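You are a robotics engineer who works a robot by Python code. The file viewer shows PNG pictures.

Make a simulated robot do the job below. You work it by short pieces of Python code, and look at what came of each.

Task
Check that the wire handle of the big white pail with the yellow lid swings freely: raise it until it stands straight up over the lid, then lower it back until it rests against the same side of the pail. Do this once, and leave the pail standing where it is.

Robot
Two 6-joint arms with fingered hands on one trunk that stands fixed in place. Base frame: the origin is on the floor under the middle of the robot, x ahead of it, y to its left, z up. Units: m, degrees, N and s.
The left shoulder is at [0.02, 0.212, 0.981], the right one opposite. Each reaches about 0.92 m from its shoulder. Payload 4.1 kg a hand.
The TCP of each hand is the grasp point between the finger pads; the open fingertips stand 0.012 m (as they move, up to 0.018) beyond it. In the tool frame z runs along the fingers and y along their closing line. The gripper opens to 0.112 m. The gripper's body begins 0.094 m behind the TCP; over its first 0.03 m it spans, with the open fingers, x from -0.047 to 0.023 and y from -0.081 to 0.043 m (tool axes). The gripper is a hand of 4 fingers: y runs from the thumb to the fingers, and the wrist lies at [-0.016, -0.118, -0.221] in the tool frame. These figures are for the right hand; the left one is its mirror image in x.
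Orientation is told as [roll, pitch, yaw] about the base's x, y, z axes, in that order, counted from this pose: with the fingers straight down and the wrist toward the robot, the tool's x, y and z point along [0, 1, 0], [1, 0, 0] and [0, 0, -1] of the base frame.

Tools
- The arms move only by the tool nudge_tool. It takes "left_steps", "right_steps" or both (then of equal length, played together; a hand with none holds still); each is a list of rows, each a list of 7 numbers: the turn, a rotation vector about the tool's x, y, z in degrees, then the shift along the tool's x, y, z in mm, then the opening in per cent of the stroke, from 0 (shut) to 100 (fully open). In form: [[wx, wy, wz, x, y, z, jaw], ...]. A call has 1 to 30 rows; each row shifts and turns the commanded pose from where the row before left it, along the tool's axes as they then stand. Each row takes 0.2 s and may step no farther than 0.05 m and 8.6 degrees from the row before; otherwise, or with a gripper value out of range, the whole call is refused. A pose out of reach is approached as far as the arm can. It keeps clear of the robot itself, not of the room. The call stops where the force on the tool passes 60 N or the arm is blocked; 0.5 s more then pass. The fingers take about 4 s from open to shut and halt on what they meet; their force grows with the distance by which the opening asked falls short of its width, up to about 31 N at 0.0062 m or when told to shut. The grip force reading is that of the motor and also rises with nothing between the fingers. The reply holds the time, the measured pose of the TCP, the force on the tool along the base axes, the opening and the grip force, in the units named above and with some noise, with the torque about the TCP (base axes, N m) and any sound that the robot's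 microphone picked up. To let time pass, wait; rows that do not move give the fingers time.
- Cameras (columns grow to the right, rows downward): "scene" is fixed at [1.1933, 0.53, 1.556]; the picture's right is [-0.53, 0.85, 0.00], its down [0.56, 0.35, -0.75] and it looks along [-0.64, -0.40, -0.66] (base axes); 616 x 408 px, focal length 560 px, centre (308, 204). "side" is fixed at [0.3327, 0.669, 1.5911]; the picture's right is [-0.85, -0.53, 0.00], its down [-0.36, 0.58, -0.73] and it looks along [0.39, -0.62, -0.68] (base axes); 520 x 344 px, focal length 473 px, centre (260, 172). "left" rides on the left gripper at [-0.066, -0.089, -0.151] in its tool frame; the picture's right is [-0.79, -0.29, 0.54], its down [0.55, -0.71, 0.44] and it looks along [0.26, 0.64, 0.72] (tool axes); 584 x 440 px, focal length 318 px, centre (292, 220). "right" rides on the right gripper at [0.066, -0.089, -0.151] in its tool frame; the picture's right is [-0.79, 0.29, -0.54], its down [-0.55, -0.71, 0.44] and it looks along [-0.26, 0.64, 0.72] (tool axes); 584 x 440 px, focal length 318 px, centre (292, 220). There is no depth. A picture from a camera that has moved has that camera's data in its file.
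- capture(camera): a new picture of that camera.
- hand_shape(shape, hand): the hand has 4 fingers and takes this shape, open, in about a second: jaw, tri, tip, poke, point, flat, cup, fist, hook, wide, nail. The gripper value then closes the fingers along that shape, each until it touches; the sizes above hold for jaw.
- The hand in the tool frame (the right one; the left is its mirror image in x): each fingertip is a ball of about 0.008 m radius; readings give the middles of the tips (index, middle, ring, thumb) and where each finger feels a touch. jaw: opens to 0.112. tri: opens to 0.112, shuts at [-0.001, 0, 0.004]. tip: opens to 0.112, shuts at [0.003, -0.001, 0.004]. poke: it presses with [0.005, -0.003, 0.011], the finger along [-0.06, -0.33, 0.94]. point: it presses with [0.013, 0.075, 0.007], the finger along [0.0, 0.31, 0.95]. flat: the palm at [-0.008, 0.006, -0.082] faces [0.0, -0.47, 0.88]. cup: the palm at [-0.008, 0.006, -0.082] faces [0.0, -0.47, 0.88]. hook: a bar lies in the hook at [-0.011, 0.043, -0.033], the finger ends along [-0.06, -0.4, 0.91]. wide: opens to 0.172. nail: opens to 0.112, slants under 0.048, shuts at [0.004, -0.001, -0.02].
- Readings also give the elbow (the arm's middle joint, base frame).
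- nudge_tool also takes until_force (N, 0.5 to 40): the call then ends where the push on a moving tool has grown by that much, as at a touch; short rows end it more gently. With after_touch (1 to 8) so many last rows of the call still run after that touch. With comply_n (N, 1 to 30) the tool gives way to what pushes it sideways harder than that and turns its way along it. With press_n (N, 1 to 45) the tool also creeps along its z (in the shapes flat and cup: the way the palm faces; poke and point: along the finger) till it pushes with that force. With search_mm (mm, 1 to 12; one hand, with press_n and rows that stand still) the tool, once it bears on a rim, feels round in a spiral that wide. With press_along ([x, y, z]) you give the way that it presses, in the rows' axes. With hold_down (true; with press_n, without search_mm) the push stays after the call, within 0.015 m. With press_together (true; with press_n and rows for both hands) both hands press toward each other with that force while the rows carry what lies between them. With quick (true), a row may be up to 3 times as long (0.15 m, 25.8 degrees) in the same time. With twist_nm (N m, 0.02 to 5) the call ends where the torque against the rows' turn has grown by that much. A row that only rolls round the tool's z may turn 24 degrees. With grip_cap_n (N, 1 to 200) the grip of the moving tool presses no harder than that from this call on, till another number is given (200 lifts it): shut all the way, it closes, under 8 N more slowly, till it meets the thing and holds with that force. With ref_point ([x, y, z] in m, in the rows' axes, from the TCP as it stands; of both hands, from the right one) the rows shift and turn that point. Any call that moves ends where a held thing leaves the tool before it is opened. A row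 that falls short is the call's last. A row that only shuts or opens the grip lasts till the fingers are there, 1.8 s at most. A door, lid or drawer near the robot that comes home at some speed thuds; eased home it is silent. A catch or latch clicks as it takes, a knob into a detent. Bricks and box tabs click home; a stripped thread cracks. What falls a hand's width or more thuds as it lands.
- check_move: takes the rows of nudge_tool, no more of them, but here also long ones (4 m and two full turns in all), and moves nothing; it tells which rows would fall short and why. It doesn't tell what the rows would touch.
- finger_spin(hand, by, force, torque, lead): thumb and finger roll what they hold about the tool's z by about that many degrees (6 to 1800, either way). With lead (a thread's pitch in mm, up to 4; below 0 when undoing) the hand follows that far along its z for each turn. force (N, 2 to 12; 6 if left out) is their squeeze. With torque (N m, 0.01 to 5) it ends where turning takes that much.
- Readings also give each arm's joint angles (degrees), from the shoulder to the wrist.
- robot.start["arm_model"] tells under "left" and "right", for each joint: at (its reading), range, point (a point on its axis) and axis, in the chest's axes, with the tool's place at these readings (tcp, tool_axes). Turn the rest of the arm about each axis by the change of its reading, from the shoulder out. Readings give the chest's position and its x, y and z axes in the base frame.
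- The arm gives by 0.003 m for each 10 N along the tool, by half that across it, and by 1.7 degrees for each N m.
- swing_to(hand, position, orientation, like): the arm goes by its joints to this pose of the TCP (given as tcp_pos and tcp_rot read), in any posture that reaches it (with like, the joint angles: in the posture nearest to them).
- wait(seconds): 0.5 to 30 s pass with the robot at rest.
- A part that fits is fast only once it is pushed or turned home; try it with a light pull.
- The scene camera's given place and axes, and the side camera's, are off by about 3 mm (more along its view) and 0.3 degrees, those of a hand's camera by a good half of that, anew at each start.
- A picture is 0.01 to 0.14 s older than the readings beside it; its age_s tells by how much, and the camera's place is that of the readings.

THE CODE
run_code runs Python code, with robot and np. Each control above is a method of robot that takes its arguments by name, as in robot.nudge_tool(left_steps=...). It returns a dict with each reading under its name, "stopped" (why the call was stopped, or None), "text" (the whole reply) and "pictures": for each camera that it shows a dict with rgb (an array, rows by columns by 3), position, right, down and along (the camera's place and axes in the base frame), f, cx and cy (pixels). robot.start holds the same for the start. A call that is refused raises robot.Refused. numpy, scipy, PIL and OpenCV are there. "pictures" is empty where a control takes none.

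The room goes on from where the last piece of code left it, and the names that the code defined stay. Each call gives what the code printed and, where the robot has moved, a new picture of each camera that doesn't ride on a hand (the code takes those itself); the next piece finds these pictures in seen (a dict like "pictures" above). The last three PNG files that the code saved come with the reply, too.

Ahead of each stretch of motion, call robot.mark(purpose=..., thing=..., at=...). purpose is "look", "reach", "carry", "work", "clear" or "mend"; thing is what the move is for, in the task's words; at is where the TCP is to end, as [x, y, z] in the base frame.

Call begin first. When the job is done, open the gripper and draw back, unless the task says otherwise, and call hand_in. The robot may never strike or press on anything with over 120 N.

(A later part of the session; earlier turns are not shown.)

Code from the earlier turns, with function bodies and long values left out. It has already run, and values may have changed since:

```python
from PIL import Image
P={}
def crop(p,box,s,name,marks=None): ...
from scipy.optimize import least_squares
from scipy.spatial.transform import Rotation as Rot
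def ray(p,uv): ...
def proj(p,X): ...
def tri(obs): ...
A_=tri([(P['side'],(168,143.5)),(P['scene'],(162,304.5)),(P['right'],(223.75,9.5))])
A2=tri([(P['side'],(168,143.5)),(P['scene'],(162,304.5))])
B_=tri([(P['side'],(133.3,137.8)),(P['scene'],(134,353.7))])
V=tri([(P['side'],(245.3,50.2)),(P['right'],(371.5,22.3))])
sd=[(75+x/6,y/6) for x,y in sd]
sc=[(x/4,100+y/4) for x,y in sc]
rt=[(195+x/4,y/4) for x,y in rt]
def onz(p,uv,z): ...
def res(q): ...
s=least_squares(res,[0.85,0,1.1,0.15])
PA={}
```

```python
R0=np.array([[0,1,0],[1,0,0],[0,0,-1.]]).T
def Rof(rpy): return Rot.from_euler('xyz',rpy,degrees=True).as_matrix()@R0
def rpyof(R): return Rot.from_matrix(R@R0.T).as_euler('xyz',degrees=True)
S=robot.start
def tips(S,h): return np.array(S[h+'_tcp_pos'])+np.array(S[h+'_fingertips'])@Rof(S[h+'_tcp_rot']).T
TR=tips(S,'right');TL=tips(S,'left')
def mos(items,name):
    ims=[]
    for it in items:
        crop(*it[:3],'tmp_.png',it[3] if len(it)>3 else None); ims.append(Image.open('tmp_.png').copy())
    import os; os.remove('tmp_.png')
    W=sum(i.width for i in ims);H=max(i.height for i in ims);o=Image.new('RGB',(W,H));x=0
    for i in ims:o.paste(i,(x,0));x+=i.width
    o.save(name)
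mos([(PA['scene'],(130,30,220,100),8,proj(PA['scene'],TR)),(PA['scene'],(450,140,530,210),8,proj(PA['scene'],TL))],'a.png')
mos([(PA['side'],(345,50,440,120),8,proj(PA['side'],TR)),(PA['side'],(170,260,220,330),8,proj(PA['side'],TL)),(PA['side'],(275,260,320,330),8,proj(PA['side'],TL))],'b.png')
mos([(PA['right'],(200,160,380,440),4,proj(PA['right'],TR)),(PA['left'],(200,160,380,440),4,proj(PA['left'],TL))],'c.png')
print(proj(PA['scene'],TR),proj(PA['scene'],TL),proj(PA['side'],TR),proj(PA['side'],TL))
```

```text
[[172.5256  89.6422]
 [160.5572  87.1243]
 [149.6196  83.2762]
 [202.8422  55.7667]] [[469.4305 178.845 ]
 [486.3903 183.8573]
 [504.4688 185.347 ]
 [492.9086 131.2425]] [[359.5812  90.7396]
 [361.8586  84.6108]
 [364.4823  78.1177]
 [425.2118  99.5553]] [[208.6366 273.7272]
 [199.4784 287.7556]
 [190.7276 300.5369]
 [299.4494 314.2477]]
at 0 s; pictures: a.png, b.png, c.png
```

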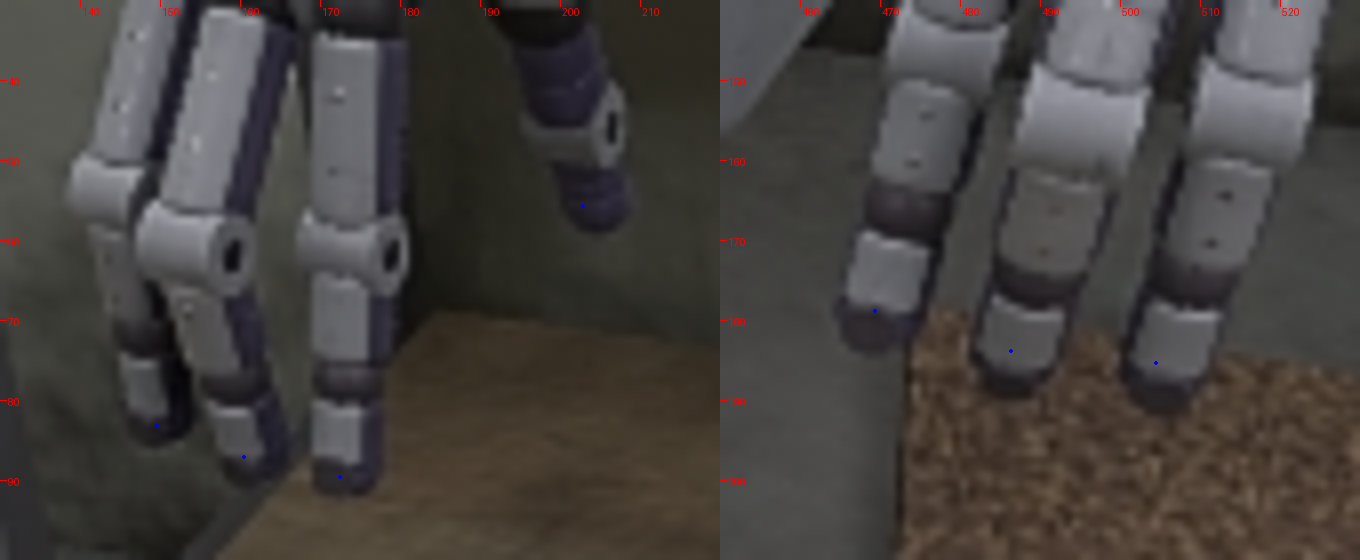

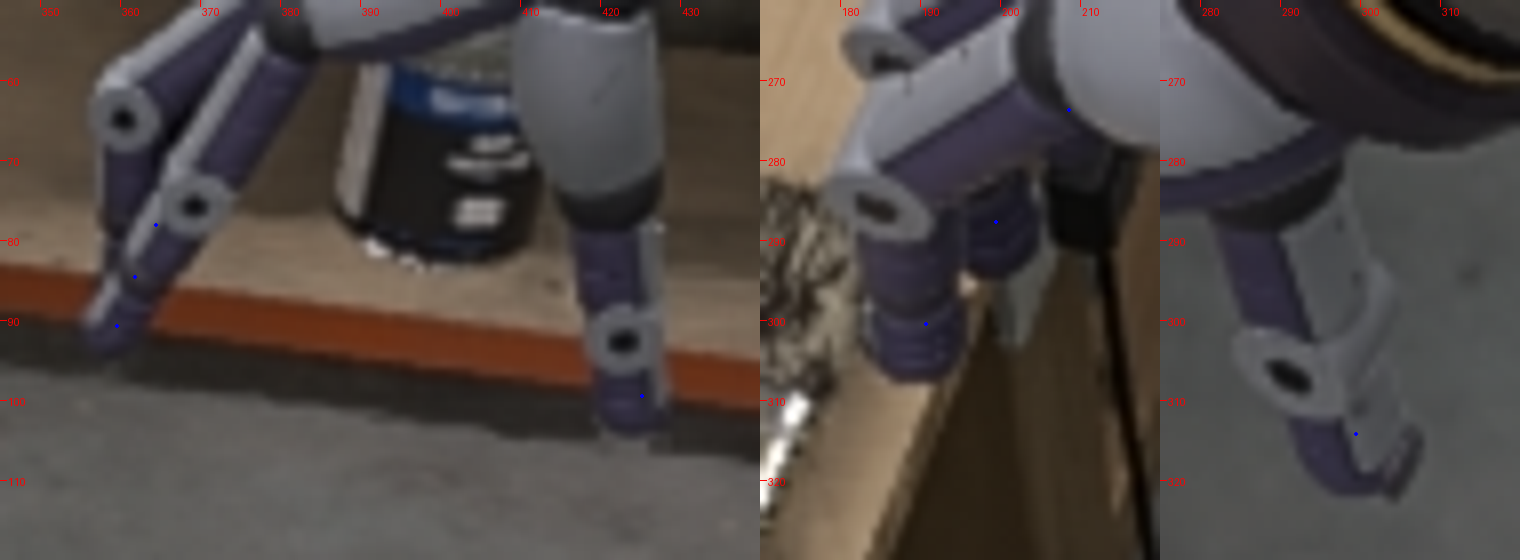

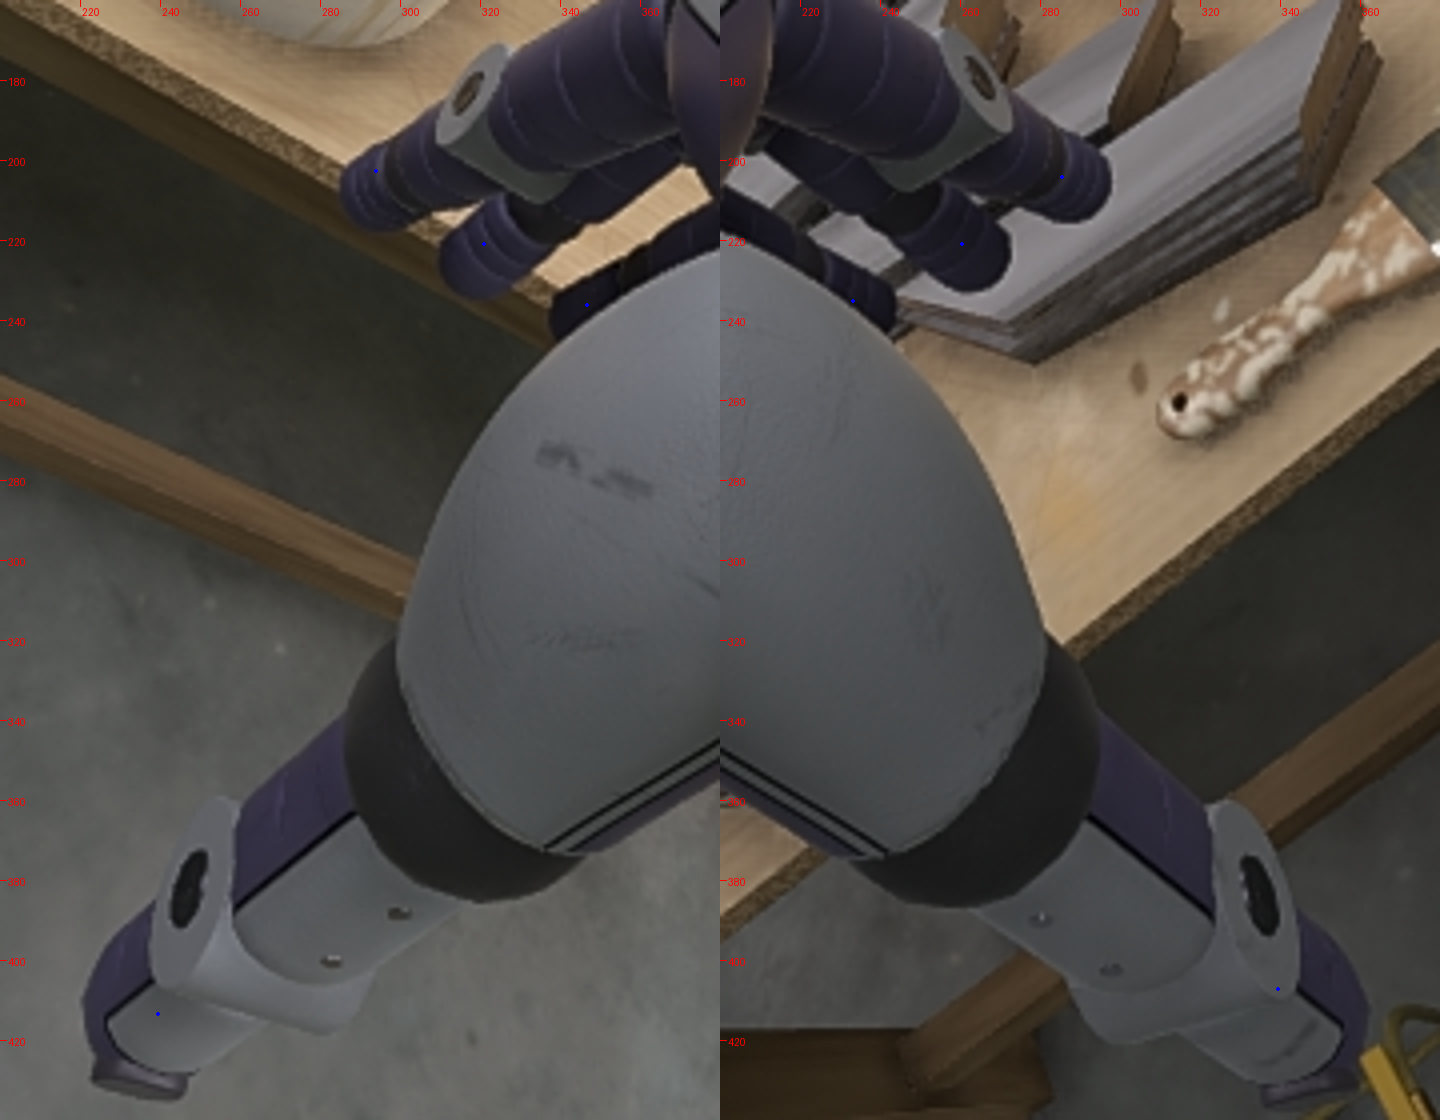

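```python
def cv(L,ox,oy,s): return np.array([(ox+x/s,oy+y/s) for x,y in L])
ties=[{'left':(437.2,95.3),'scene':(237.8,403.1),'side':(148.1,228.0),'right':(142.3,44.1)},
{'left':(456.8,99.3),'scene':(240.0,380.7),'side':(164.6,227.9),'right':(138.4,56.6)},
{'left':(481.8,67),'scene':(194.5,381.1),'side':(168.3,205.0),'right':(178.3,74.2)},
{'left':(460.8,66.8),'scene':(194.3,402.1),'side':(153.2,206.8),'right':(178.2,61.5)},
{'left':(474.8,87.8),'scene':(223,372.9),'side':(172.2,218.7),'right':(153.4,68.8)},
{'left':(475,48.2),'side':(155,193.8),'right':(199.9,71.5)},
{'left':(314.8,260.5),'scene':(477.5,382.5)}]
wire={'side':cv([(1008,330),(1000,365),(985,425),(955,495),(925,565),(885,623),(845,680),(800,723),(755,765),(705,795),(657,824),(610,840),(565,853),(345,815),(310,790),(275,763),(240,720),(207,677),(182,625),(157,570),(143,510),(129,450),(126,390),(122,325),(124,295)],75,0,6),
'scene':cv([(540,400),(565,445),(588,487),(610,545),(630,597),(640,655),(648,712),(645,760),(642,803),(525,1012),(480,1043),(432,1074),(370,1095),(303,1116),(225,1124),(145,1132),(70,1124),(0,1116)],0,100,4),
'right':cv([(670,90),(600,97),(530,105),(460,110),(385,114),(320,110),(262,106),(220,97),(180,88),(155,74),(135,62),(127,45)],195,0,4)}
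lidtop={'side':np.array(sd),'scene':np.array(sc),'right':np.array(rt)}
lidbot={'side':cv([(200,408),(300,455),(450,497),(650,515),(850,498),(1050,450),(1200,380),(1280,315)],75,0,8),'scene':cv([(0,790),(130,738),(250,675),(350,608),(440,525),(500,445)],0,100,4),'right':cv([(860,3),(920,58),(1000,118),(1060,150)],195,0,4)}
base={'side':cv([(380,1030),(440,1078),(520,1110),(620,1123),(720,1115),(820,1080),(900,1025)],75,0,6),'left':cv([(470,150),(520,197),(600,230),(720,243),(850,235),(980,212),(1100,175)],400,0,6),'right':cv([(55,430),(90,510),(150,585),(230,648),(300,680),(370,688),(430,672)],195,0,4),'scene':cv([(637,1050),(620,1130),(590,1190),(560,1228)],0,100,4)}
sil={'side':cv([(218,520),(250,630),(290,760),(335,900),(958,600),(956,750),(952,900)],75,0,6),'scene':cv([(555,570),(575,680),(597,780),(625,930)],0,100,4),'right':cv([(195,10),(150,130),(110,235),(70,335),(840,320),(720,425),(600,530),(480,635)],195,0,4)}
rib3={'side':cv([(300,640),(400,690),(550,732),(700,743),(850,728),(1000,690),(1120,638),(1220,570)],75,0,8),'scene':cv([(0,953),(120,922),(240,870),(350,797),(440,715),(510,620)],0,100,4),'right':cv([(460,3),(520,70),(600,140),(680,207),(760,260),(830,290),(880,293)],195,0,4)}
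fing=[('scene',TR[0],(173.3,88.2)),('scene',TR[1],(161.5,86.6)),('scene',TR[2],(150,81.8)),('scene',TR[3],(204.4,55)),('scene',TL[0],(469.7,179)),('scene',TL[1],(487,184.3)),('scene',TL[2],(505.7,186.2)),('side',TR[0],(359.2,91)),('side',TR[3],(423.8,100.3)),('side',TL[2],(189.2,302.2)),('side',TL[1],(199,289.5)),('side',TL[3],(299.5,315))]
cams=['scene','side','left','right']
def adj(p,d):
    q=dict(p);Rm=Rot.from_rotvec(d[3:6]).as_matrix();q['position']=p['position']+d[:3]
    for k in ['right','down','along']:q[k]=Rm@p[k]
    q['k']=d[6];return q
def projk(p,X):
    d=np.array(X)-p['position']; z=d@p['along'];x=(d@p['right'])/z;y=(d@p['down'])/z;s=1+p.get('k',0)*(x*x+y*y)
    return np.stack([p['cx']+p['f']*x*s,p['cy']+p['f']*y*s],-1)
def dpoly(pts,poly):
    a=poly[:-1];b=poly[1:];ab=b-a;ap=pts[:,None]-a[None]
    t=np.clip((ap*ab).sum(-1)/(ab*ab).sum(-1),0,1);dv=ap-t[...,None]*ab;D=np.linalg.norm(dv,axis=-1);i=D.argmin(1);j=np.arange(len(pts))
    return D[j,i]*np.sign(ab[i,0]*dv[j,i,1]-ab[i,1]*dv[j,i,0])
ang=np.linspace(0,2*np.pi,241)
def circ(cx,cy,z,r):return np.c_[cx+r*np.cos(ang),cy+r*np.sin(ang),np.full_like(ang,z)]
names=['cx','cy','zt','rb','rt','rl','zl','zlb','z3','r3','psi','zp','bo','th','W','H','gl','gr']
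m0=[.982,-.02,.8,.125,.145,.155,1.165,1.145,1.07,.147,.314,1.107,.165,-.75,.16,.21,.039,.21]
NS=14
def hframe(M,th):
    u=np.array([np.cos(M['psi']),np.sin(M['psi']),0]);n=np.array([-u[1],u[0],0]);z=np.array([0,0,1.])
    return np.array([M['cx'],M['cy'],M['zp']]),u,np.cos(th)*n+np.sin(th)*z,-np.sin(th)*n+np.cos(th)*z
def shape(M,dv):
    t=np.linspace(0,np.pi,NS+1);d=np.r_[dv,dv[-2::-1]]
    return -(M['W']+d)*np.cos(t),(M['H']+d)*np.sin(t)
def wire3(M,dv,th):
    C,u,er,et=hframe(M,th);a,r=shape(M,dv);return C+a[:,None]*u+r[:,None]*er
def unpack(x):
    M=dict(zip(names,x[:18]));dv=x[18:26];CC={c:adj(PA[c],x[26+7*i:33+7*i]) for i,c in enumerate(cams)};T=x[54:].reshape(-1,3);return M,dv,CC,T
def resid(x,ks=0.05,parts=False):
    M,dv,CC,T=unpack(x);r={}
    r['ties']=np.concatenate([(projk(CC[c],T[i])-uv)/.4 for i,t in enumerate(ties) for c,uv in t.items()])
    r['tz']=(T[:6,2]-M['zt'])/.0005
    for nm,D,z,rr,sg in [('lt',lidtop,'zl','rl',.5),('lb',lidbot,'zlb','rl',.6),('base',base,'zt','rb',.8),('rib',rib3,'z3','r3',.6)]:
        r[nm]=np.concatenate([dpoly(D[c],projk(CC[c],circ(M['cx'],M['cy'],M[z],M[rr])))/sg for c in D])
    L=[]
    for c in sil:
        o=CC[c]['position'];k=(M['rt']-M['rb'])/(M['zlb']-M['zt']);ro=M['rb']+k*(o[2]-M['zt']);dx=o[:2]-[M['cx'],M['cy']];ph=np.arctan2(dx[1],dx[0]);al=np.arccos(ro/np.linalg.norm(dx));dd=[]
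        for sgn in(1,-1):
            e=np.array([np.cos(ph+sgn*al),np.sin(ph+sgn*al)])
            dd.append(dpoly(sil[c],projk(CC[c],np.array([[*(np.array([M['cx'],M['cy']])+e*M[a]),M[b]] for a,b in[('rb','zt'),('rt','zlb')]]))))
        dd=np.array(dd);L.append(dd[np.abs(dd).argmin(0),np.arange(dd.shape[1])]/.8)
    r['sil']=np.concatenate(L)
    Wp=wire3(M,dv,M['th']);r['wire']=np.concatenate([dpoly(wire[c],projk(CC[c],Wp))/.4 for c in wire])
    C,u,er,et=hframe(M,M['th']);A=C-M['gl']*u+M['gr']*er;B=C+M['gl']*u+M['gr']*er;Vv=C-M['bo']*u
    r['pts']=np.concatenate([(projk(CC[c],X)-uv)/.6 for c,X,uv in [('side',A,(168,143.5)),('scene',A,(162,304.5)),('right',A,(223.75,9.5)),('side',B,(133.3,137.8)),('scene',B,(134,353.7)),('side',Vv,(245.3,50.2)),('right',Vv,(371.5,22.3))]])
    r['fing']=np.concatenate([(projk(CC[c],X)-uv)/1.0 for c,X,uv in fing])
    r['prior']=np.concatenate([x[26+7*i:33+7*i]/np.r_[[.003*s]*3,[.0052*s]*3,ks] for i,s in enumerate([1,1,.6,.6])]+[dv/.01])
    return r if parts else np.concatenate(list(r.values()))
x0=np.r_[m0,np.zeros(8),np.zeros(28),np.concatenate([tri([(PA[c],uv) for c,uv in t.items()])[0] for t in ties])]
sol={}
for ks in [1e-4,0.05]:
    s=least_squares(resid,x0,args=(ks,),x_scale=0.01,loss='soft_l1');M,dv,CC,T=unpack(s.x);sol[ks]=s.x
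    print(ks,s.cost,{k:round(v,4) for k,v in M.items()},dv);print(s.x[26:54].reshape(4,7));print({k:round(float(np.sqrt(np.mean(v**2))),2) for k,v in resid(s.x,ks,True).items()});print(np.array(shape(M,dv))[:,:8])
```

```text
0.0001 67.51980414465709 {'cx': np.float64(0.9828), 'cy': np.float64(-0.0202), 'zt': np.float64(0.7995), 'rb': np.float64(0.1267), 'rt': np.float64(0.143), 'rl': np.float64(0.1543), 'zl': np.float64(1.1618), 'zlb': np.float64(1.1452), 'z3': np.float64(1.0753), 'r3': np.float64(0.1427), 'psi': np.float64(0.3122), 'zp': np.float64(1.1115), 'bo': np.float64(0.1679), 'th': np.float64(-0.7828), 'W': np.float64(0.167), 'H': np.float64(0.2191), 'gl': np.float64(0.0395), 'gr': np.float64(0.2166)} [-0.0011 -0.001  -0.0001  0.0002  0.0002  0.0006  0.0011  0.    ]
[[ 0.0024 -0.0013 -0.0014  0.005   0.0046  0.0031  0.    ]
 [ 0.0034 -0.0015  0.0006 -0.0007  0.0049 -0.0026  0.    ]
 [ 0.0006  0.0004 -0.0001 -0.0006 -0.0003  0.0028 -0.    ]
 [-0.0029  0.0022  0.0075 -0.0009  0.0055 -0.0003  0.    ]]
{'ties': 0.27, 'tz': 0.21, 'lt': 2.37, 'lb': 0.8, 'base': 0.51, 'rib': 0.77, 'sil': 0.65, 'wire': 0.41, 'pts': 0.58, 'fing': 0.45, 'prior': 0.93}
[[-0.1659 -0.1618 -0.1504 -0.1307 -0.1042 -0.0727 -0.0374 -0.    ]
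 [ 0.      0.0485  0.095   0.1367  0.1715  0.198   0.2147  0.2191]]
0.05 67.01145287466704 {'cx': np.float64(0.9826), 'cy': np.float64(-0.0201), 'zt': np.float64(0.7997), 'rb': np.float64(0.1266), 'rt': np.float64(0.1429), 'rl': np.float64(0.1541), 'zl': np.float64(1.1616), 'zlb': np.float64(1.1451), 'z3': np.float64(1.0753), 'r3': np.float64(0.1426), 'psi': np.float64(0.312), 'zp': np.float64(1.1115), 'bo': np.float64(0.1677), 'th': np.float64(-0.7832), 'W': np.float64(0.1666), 'H': np.float64(0.2191), 'gl': np.float64(0.0394), 'gr': np.float64(0.2165)} [-0.0009 -0.0009 -0.0001  0.0001  0.0002  0.0006  0.0011  0.    ]
[[ 0.003  -0.0011 -0.0009  0.0049  0.0046  0.003   0.0092]
 [ 0.0032 -0.0011  0.0006 -0.001   0.0048 -0.0026  0.009 ]
 [ 0.0007  0.0003 -0.0002 -0.0006 -0.0004  0.0027  0.0001]
 [-0.003   0.0023  0.0076 -0.0009  0.0053 -0.0004  0.0015]]
{'ties': 0.26, 'tz': 0.2, 'lt': 2.32, 'lb': 0.83, 'base': 0.5, 'rib': 0.81, 'sil': 0.63, 'wire': 0.45, 'pts': 0.59, 'fing': 0.45, 'prior': 0.94}
[[-0.1657 -0.1616 -0.15   -0.1304 -0.104  -0.0725 -0.0373 -0.    ]
 [ 0.      0.0486  0.095   0.1367  0.1714  0.1979  0.2146  0.2191]]
at 0 s; pictures: none, as the robot has not moved
```

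```python
M,dv,CC,T=unpack(sol[1e-4]);print(resid(sol[1e-4],1e-4,True)['lt'])
def overlay(p,M,dv,th):
    mk=[]
    for z,r in [('zl','rl'),('zlb','rl'),('zt','rb'),('z3','r3')]:
        mk+= [(*q,'blue') for q in projk(p,circ(M['cx'],M['cy'],M[z],M[r]))[::3]]
    mk+=[(*q,'red') for q in projk(p,wire3(M,dv,th))]
    return mk
crop(PA['side'],(75,0,265,200),6,'a.png',overlay(CC['side'],M,dv,M['th']))
crop(PA['scene'],(0,100,200,408),4,'b.png',overlay(CC['scene'],M,dv,M['th']))
crop(PA['right'],(195,0,495,185),4,'c.png',overlay(CC['right'],M,dv,M['th']))
```

```text
[-0.1871  0.0937  1.2081  2.1356  4.1129 -0.072  -1.2485 -0.3515  0.456   1.3144  1.6877  1.3516  0.6239  0.1268  0.0104 -1.0672 -2.4645 -0.8572 -0.0574
  0.5704  0.3334 -0.6258 -0.9842 -0.1021  1.1009  0.635  -0.6993 -0.3214 -1.6981 -2.0916 -1.2332 10.1116  7.1014  2.3585 -1.2481  0.1872  0.6661 -0.2136]
at 0 s; pictures: a.png, b.png, c.png
```

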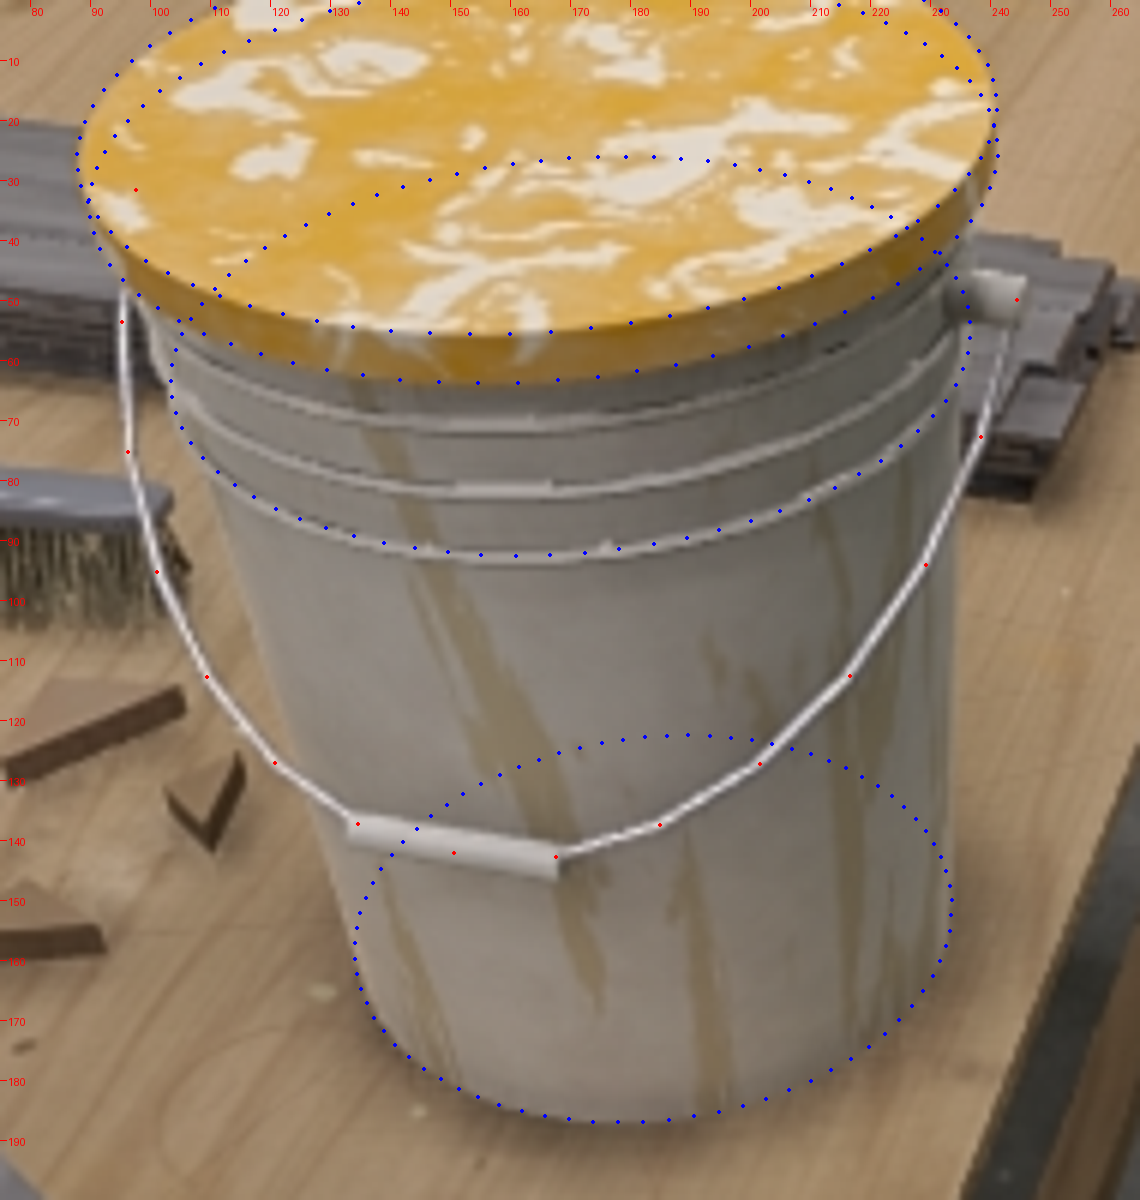

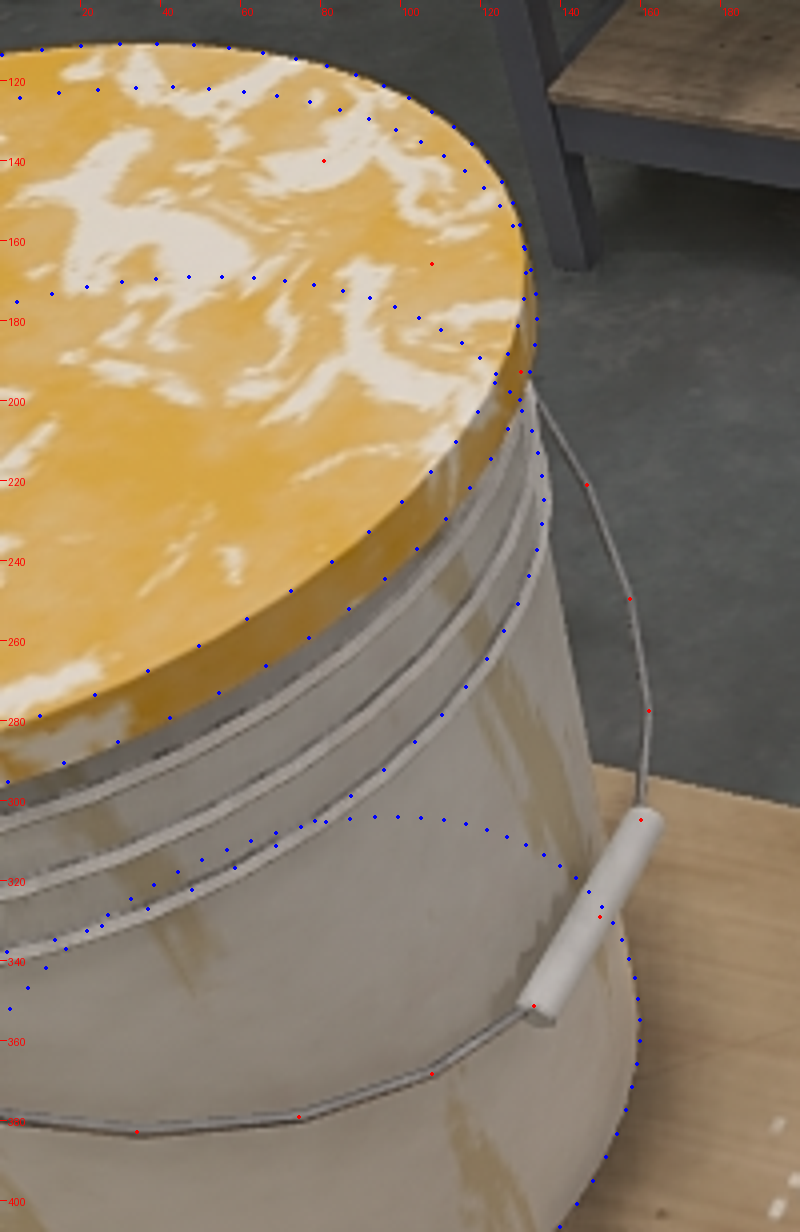

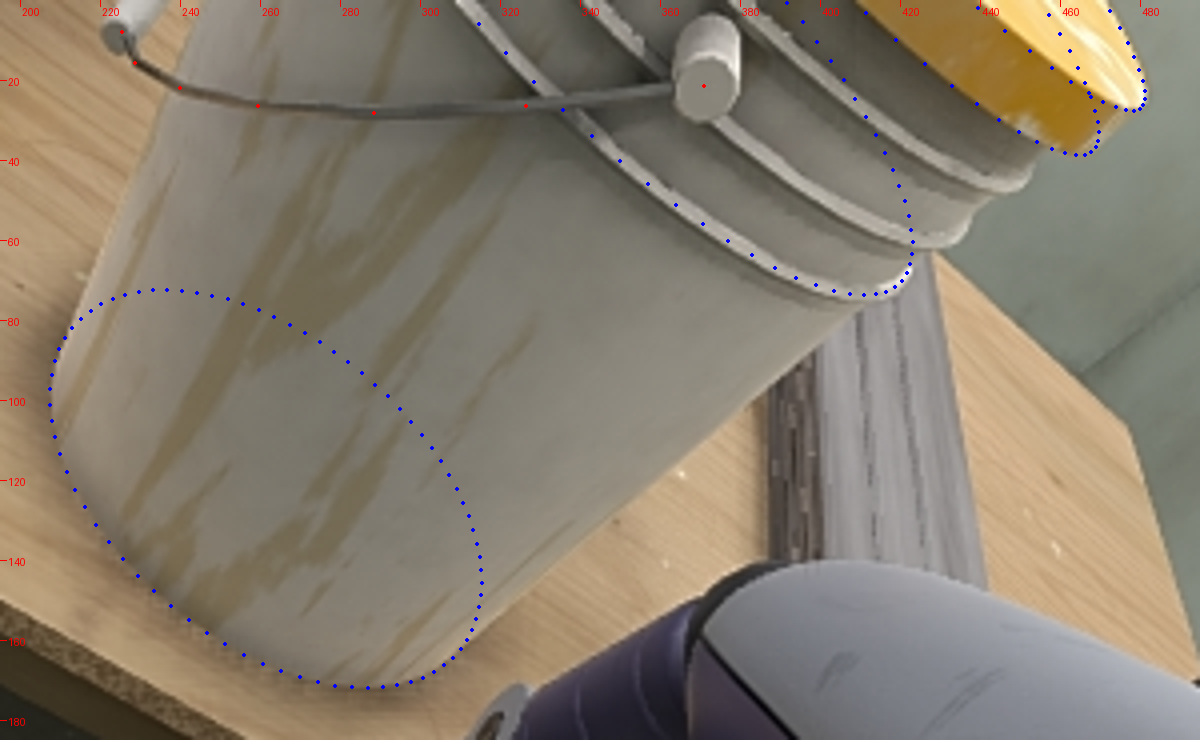

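```python
lidtop['right']=np.array(rt)[3:]
lidtop['side']=np.delete(np.array(sd),[3,4],0)
fing+=[('right',TR[0],(296,206.3)),('right',TR[1],(321,223.5)),('left',TL[0],(286.5,204.3)),('left',TL[1],(261.5,221.5))]
s=least_squares(resid,sol[1e-4],args=(1e-4,),x_scale=0.01,loss='linear');M,dv,CC,T=unpack(s.x);xs=s.x
print(s.cost,{k:round(float(v),4) for k,v in M.items()});print(s.x[26:54].reshape(4,7));print({k:round(float(np.sqrt(np.mean(v**2))),2) for k,v in resid(s.x,1e-4,True).items()});print(np.array(shape(M,dv))[:,:8])
Wp=wire3(M,dv,M['th'])
def rwall(z): return M['rb']+(M['rt']-M['rb'])*(z-M['zt'])/(M['zlb']-M['zt'])
print(np.c_[Wp,np.hypot(Wp[:,0]-M['cx'],Wp[:,1]-M['cy'])-rwall(Wp[:,2])][:8])
AM=robot.start['arm_model'];chest=np.array([0,0,0.98])
def fk(h,q):
    m=AM[h];R=np.eye(3);t=np.zeros(3);pts=[]
    for i in range(7):
        p=np.array(m['point'][i]);pts.append(R@p+t+chest)
        if i==2:continue
        a=np.array(m['axis'][i]);a/=np.linalg.norm(a);Ri=Rot.from_rotvec(a*np.radians(q[i]-m['at'][i])).as_matrix()
        t=t+R@(p-Ri@p);R=R@Ri
    return R@np.array(m['tcp'])+t+chest,R@np.array(m['tool_axes']).T,np.array(pts)
idx=[0,1,3,4,5,6]
def ik(h,p,R,q0):
    rg=np.array(AM[h]['range'])[idx]
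    def f(x):
        q=np.zeros(7);q[idx]=x;pp,RR,_=fk(h,q);return np.r_[(pp-p)*1000,np.degrees(Rot.from_matrix(RR@R.T).as_rotvec())*3]
    s=least_squares(f,np.clip(np.array(q0)[idx],rg[:,0]+.01,rg[:,1]-.01),bounds=(rg[:,0],rg[:,1]),max_nfev=40);q=np.zeros(7);q[idx]=s.x;return q,np.linalg.norm(s.fun)
def gpose(th,sidx,beta,sg=1):
    a,r=shape(M,dv);ag=np.interp(sidx,range(15),a);rg=np.interp(sidx,range(15),r)
    C,u,er,et=hframe(M,np.radians(th));b=np.radians(beta);z=np.cos(b)*u-np.sin(b)*er;y=sg*et
    return C+ag*u+rg*er,np.c_[np.cross(y,z),y,z]
for h in ['right','left']:
  for sidx,beta in [(2.5,0),(2.5,-15),(2.5,15),(2,0),(3,-15)]:
    q=np.array(AM[h]['at']);print(h,sidx,beta)
    for th in [-45,-15,15,45,70,90]:
        p,R=gpose(th,sidx,beta);q,e=ik(h,p,R,q);print('  ',th,p,q.round(0),round(e,1))
```

```text
54.83707268471258 {'cx': 0.9824, 'cy': -0.0194, 'zt': 0.8001, 'rb': 0.1262, 'rt': 0.1426, 'rl': 0.1538, 'zl': 1.1618, 'zlb': 1.1446, 'z3': 1.0743, 'r3': 0.1416, 'psi': 0.3126, 'zp': 1.1108, 'bo': 0.1678, 'th': -0.7829, 'W': 0.1662, 'H': 0.219, 'gl': 0.0395, 'gr': 0.2158}
[[ 0.002  -0.0011 -0.0021  0.0046  0.0048  0.0035  0.    ]
 [ 0.0034 -0.0014 -0.0005 -0.0012  0.0044 -0.0026  0.    ]
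 [ 0.001   0.0006 -0.0001 -0.0006 -0.0004  0.0025  0.    ]
 [-0.0029  0.0028  0.0046 -0.0005  0.001   0.0005 -0.    ]]
{'ties': 0.34, 'tz': 0.19, 'lt': 0.93, 'lb': 0.6, 'base': 0.55, 'rib': 0.8, 'sil': 0.63, 'wire': 0.45, 'pts': 0.55, 'fing': 0.43, 'prior': 0.71}
[[-0.1657 -0.1616 -0.15   -0.1301 -0.1036 -0.0722 -0.0371 -0.    ]
 [ 0.      0.0486  0.0952  0.1367  0.1712  0.1975  0.214   0.219 ]]
[[ 0.8247 -0.0704  1.1108  0.0247]
 [ 0.818  -0.0363  1.0764  0.0259]
 [ 0.8188 -0.0014  1.0436  0.0267]
 [ 0.8288  0.0328  1.0144  0.0258]
 [ 0.8465  0.0642  0.99    0.0243]
 [ 0.8707  0.0916  0.9715  0.0231]
 [ 0.9004  0.1135  0.9598  0.0223]
 [ 0.9346  0.1283  0.9563  0.0216]]
right 2.5 0
   -45 [0.8239 0.0155 1.0288] [ -9.  71.   0.  62. -45. -65. -34.] 0.0
   -15 [0.8147 0.044  1.0808] [-18.  71.   0.  62. -20. -69. -22.] 0.0
   15 [0.8147 0.044  1.1408] [-25.  69.   0.  55.   5. -65. -10.] 0.0
   45 [0.8239 0.0155 1.1927] [-29.  66.   0.  42.  33. -53.  -6.] 0.0
   70 [ 0.8369 -0.0248  1.2197] [-28.  65.   0.  26.  63. -44. -15.] 0.0
   90 [ 0.8491 -0.0625  1.2267] [-23.  69.   0.   6.  98. -42. -35.] 0.0
right 2.5 -15
   -45 [0.8239 0.0155 1.0288] [ -6.  71.   0.  54. -65. -58.  -9.] 0.0
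   -15 [0.8147 0.044  1.0808] [-13.  71.   0.  57. -39. -65.  -1.] 0.0
   15 [0.8147 0.044  1.1408] [-20.  71.   0.  54. -13. -66.  10.] 0.0
   45 [0.8239 0.0155 1.1927] [-25.  69.   0.  44.  13. -58.  18.] 0.0
   70 [ 0.8369 -0.0248  1.2197] [-26.  68.   0.  32.  39. -48.  17.] 0.0
   90 [ 0.8491 -0.0625  1.2267] [-25.  69.   0.  18.  66. -42.   6.] 0.0
right 2.5 15
   -45 [0.8239 0.0155 1.0288] [-12.  76.   0.  60. -32. -74. -50.] 0.0
   -15 [0.8147 0.044  1.0808] [-23.  75.   0.  56.  -5. -73. -38.] 0.0
   15 [0.8147 0.044  1.1408] [-30.  71.   0.  46.  23. -64. -31.] 0.0
   45 [0.8239 0.0155 1.1927] [-32.  69.   0.  26.  56. -51. -38.] 0.0
   70 [ 0.8369 -0.0248  1.2197] [-27.  71.   0.   2.  95. -46. -59.] 5.4
   90 [ 0.8491 -0.0625  1.2267] [-22.  67.   0.   2. 115. -47. -59.] 17.7
right 2 0
   -45 [ 0.8189 -0.0015  1.0434] [ -8.  68.   0.  66. -46. -66. -33.] 0.0
   -15 [0.8113 0.0219 1.0861] [-16.  68.   0.  66. -22. -71. -21.] 0.0
   15 [0.8113 0.0219 1.1354] [-23.  67.   0.  60.   3. -68.  -8.] 0.0
   45 [ 0.8189 -0.0015  1.1781] [-27.  64.   0.  50.  30. -57.  -1.] 0.0
   70 [ 0.8296 -0.0346  1.2002] [-27.  62.   0.  38.  56. -47.  -5.] 0.0
   90 [ 0.8396 -0.0656  1.2059] [-24.  61.   0.  27.  83. -43. -15.] 0.0
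right 3 -15
   -45 [0.8289 0.0325 1.0141] [ -7.  74.   0.  50. -65. -57.  -9.] 0.0
   -15 [0.818  0.0662 1.0754] [-14.  74.   0.  53. -38. -63.  -2.] 0.0
   15 [0.818  0.0662 1.1461] [-22.  73.   0.  48. -12. -62.   9.] 0.0
   45 [0.8289 0.0325 1.2074] [-26.  72.   0.  35.  15. -52.  14.] 0.0
   70 [ 0.8442 -0.015   1.2392] [-27.  74.   0.  15.  47. -40.   5.] 0.0
   90 [ 0.8586 -0.0594  1.2474] [-24.  74.   0.   2.  79. -36. -11.] 7.0
left 2.5 0
   -45 [0.8239 0.0155 1.0288] [-29.  97.   0.   4.  47. -71. -32.] 27.2
   -15 [0.8147 0.044  1.0808] [-26.  96.   0.   2.  32. -65. -51.] 10.9
   15 [0.8147 0.044  1.1408] [-26.  92.   0.   2.  22. -52. -72.] 39.9
   45 [0.8239 0.0155 1.1927] [ -27.   80.    0.    2.   40.  -22. -116.] 46.0
   70 [ 0.8369 -0.0248  1.2197] [ -28.   61.    0.   29.   54.   -9. -147.] 0.0
   90 [ 0.8491 -0.0625  1.2267] [-28.  70.   0.  25. -89.   9. -19.] 6.0
left 2.5 -15
   -45 [0.8239 0.0155 1.0288] [ -24.   94.    0.   22. -128.   82.  153.] 37.3
   -15 [0.8147 0.044  1.0808] [ -20.   93.    0.   20. -146.   79.  131.] 8.5
   15 [0.8147 0.044  1.1408] [ -17.   96.    0.    2. -161.   58.  108.] 12.0
   45 [0.8239 0.0155 1.1927] [ -19.   90.    0.    2. -164.   38.   84.] 27.9
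   70 [ 0.8369 -0.0248  1.2197] [ -20.   84.    0.    2. -164.   13.   62.] 21.0
   90 [ 0.8491 -0.0625  1.2267] [ -23.   83.    0.    3. -123.    1.    5.] 2.5
left 2.5 15
   -45 [0.8239 0.0155 1.0288] [-26.  99.   0.   6.  34. -70. -16.] 17.5
   -15 [0.8147 0.044  1.0808] [-22.  99.   0.   2.  17. -62. -31.] 28.4
   15 [0.8147 0.044  1.1408] [-20.  93.   0.   2.   2. -45. -43.] 62.2
   45 [0.8239 0.0155 1.1927] [-24.  75.   0.   2.  -4.  12. -60.] 48.4
   70 [ 0.8369 -0.0248  1.2197] [-29.  74.   0.   2. -23.  22. -62.] 0.0
   90 [ 0.8491 -0.0625  1.2267] [-30.  66.   0.  29. -62.  14. -37.] 30.7
left 2 0
   -45 [ 0.8189 -0.0015  1.0434] [-30.  96.   0.   4.  48. -71. -34.] 29.0
   -15 [0.8113 0.0219 1.0861] [-28.  96.   0.   2.  33. -65. -53.] 7.1
   15 [0.8113 0.0219 1.1354] [-27.  92.   0.   2.  24. -52. -74.] 36.5
   45 [ 0.8189 -0.0015  1.1781] [ -29.   83.    0.    2.   38.  -26. -114.] 47.3
   70 [ 0.8296 -0.0346  1.2002] [ -30.   60.    0.   40.   32.  -17. -125.] 0.0
   90 [ 0.8396 -0.0656  1.2059] [ -29.   62.    0.   31.   63.   -7. -172.] 29.4
left 3 -15
   -45 [0.8289 0.0325 1.0141] [ -23.   95.    0.   22. -129.   81.  155.] 35.2
   -15 [0.818  0.0662 1.0754] [ -18.   93.    0.   19. -147.   79.  132.] 4.7
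   15 [0.818  0.0662 1.1461] [ -16.   95.    0.    2. -162.   58.  110.] 15.3
   45 [0.8289 0.0325 1.2074] [ -18.   88.    0.    2. -164.   35.   84.] 27.8
   70 [ 0.8442 -0.015   1.2392] [ -20.   81.    0.    2. -164.   10.   62.] 16.1
   90 [ 0.8586 -0.0594  1.2474] [ -24.   79.    0.    8. -108.    1.  -10.] 12.6
at 0 s; pictures: none, as the robot has not moved
```

```python
robot.mark(purpose='reach',thing='wire handle of the big white pail',at=[0.833,0.026,1.02])
r=robot.hand_shape(shape='tip',hand='right');print(r['text']);last=r
Q={c:robot.capture(camera=c)['pictures'][c] for c in ['scene','side','right']}
mos([(Q['scene'],(120,0,230,110),6),(Q['side'],(340,0,480,120),6)],'a.png')
crop(Q['right'],(0,0,584,440),2,'b.png')
```

```text
clock: 0.9
left_tcp_pos: [0.5132, 0.4005, 1.0849]
left_tcp_rot: [0.0, 0.0, 9.9]
left_force: [0.0, 0.1, 0.1]
left_moment: [0.01, 0.03, -0.02]
left_finger_gap: 0.1118
left_finger_force: 0.0
left_shape: jaw
left_fingertips: [[-0.0118, 0.0626, 0.0039], [0.0111, 0.0641, 0.0044], [0.0337, 0.064, 0.0], [0.0004, -0.0644, 0.003]]
left_joint angles: [1.3, 7.6, 0.0, 95.3, -32.4, 41.7, 19.4]
left_elbow: [0.1057, 0.339, 1.3219]
right_tcp_pos: [0.5282, -0.1526, 1.0655]
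right_tcp_rot: [0.0, 0.0, 9.9]
right_force: [0.7, -0.7, 0.3]
right_moment: [-0.01, 0.01, 0.01]
right_finger_gap: 0.1123
right_finger_force: 0.1
right_shape: tip
right_fingertips: [[0.0128, 0.0637, 0.0041], [-0.0108, -0.0147, -0.0338], [-0.0278, -0.018, -0.0369], [-0.001, -0.0638, 0.002]]
right_joint angles: [-24.2, 14.8, 0.0, 104.9, -41.9, 37.3, 36.6]
right_elbow: [0.137, -0.2842, 1.3258]
chest position: [-0.0008, -0.0002, 0.98]
chest axes: [[1.0, 0.0, 0.0], [0.0, 1.0, 0.0], [0.0, 0.0, 1.0]]
at 1 s; pictures: scene, side, a.png, b.png
```

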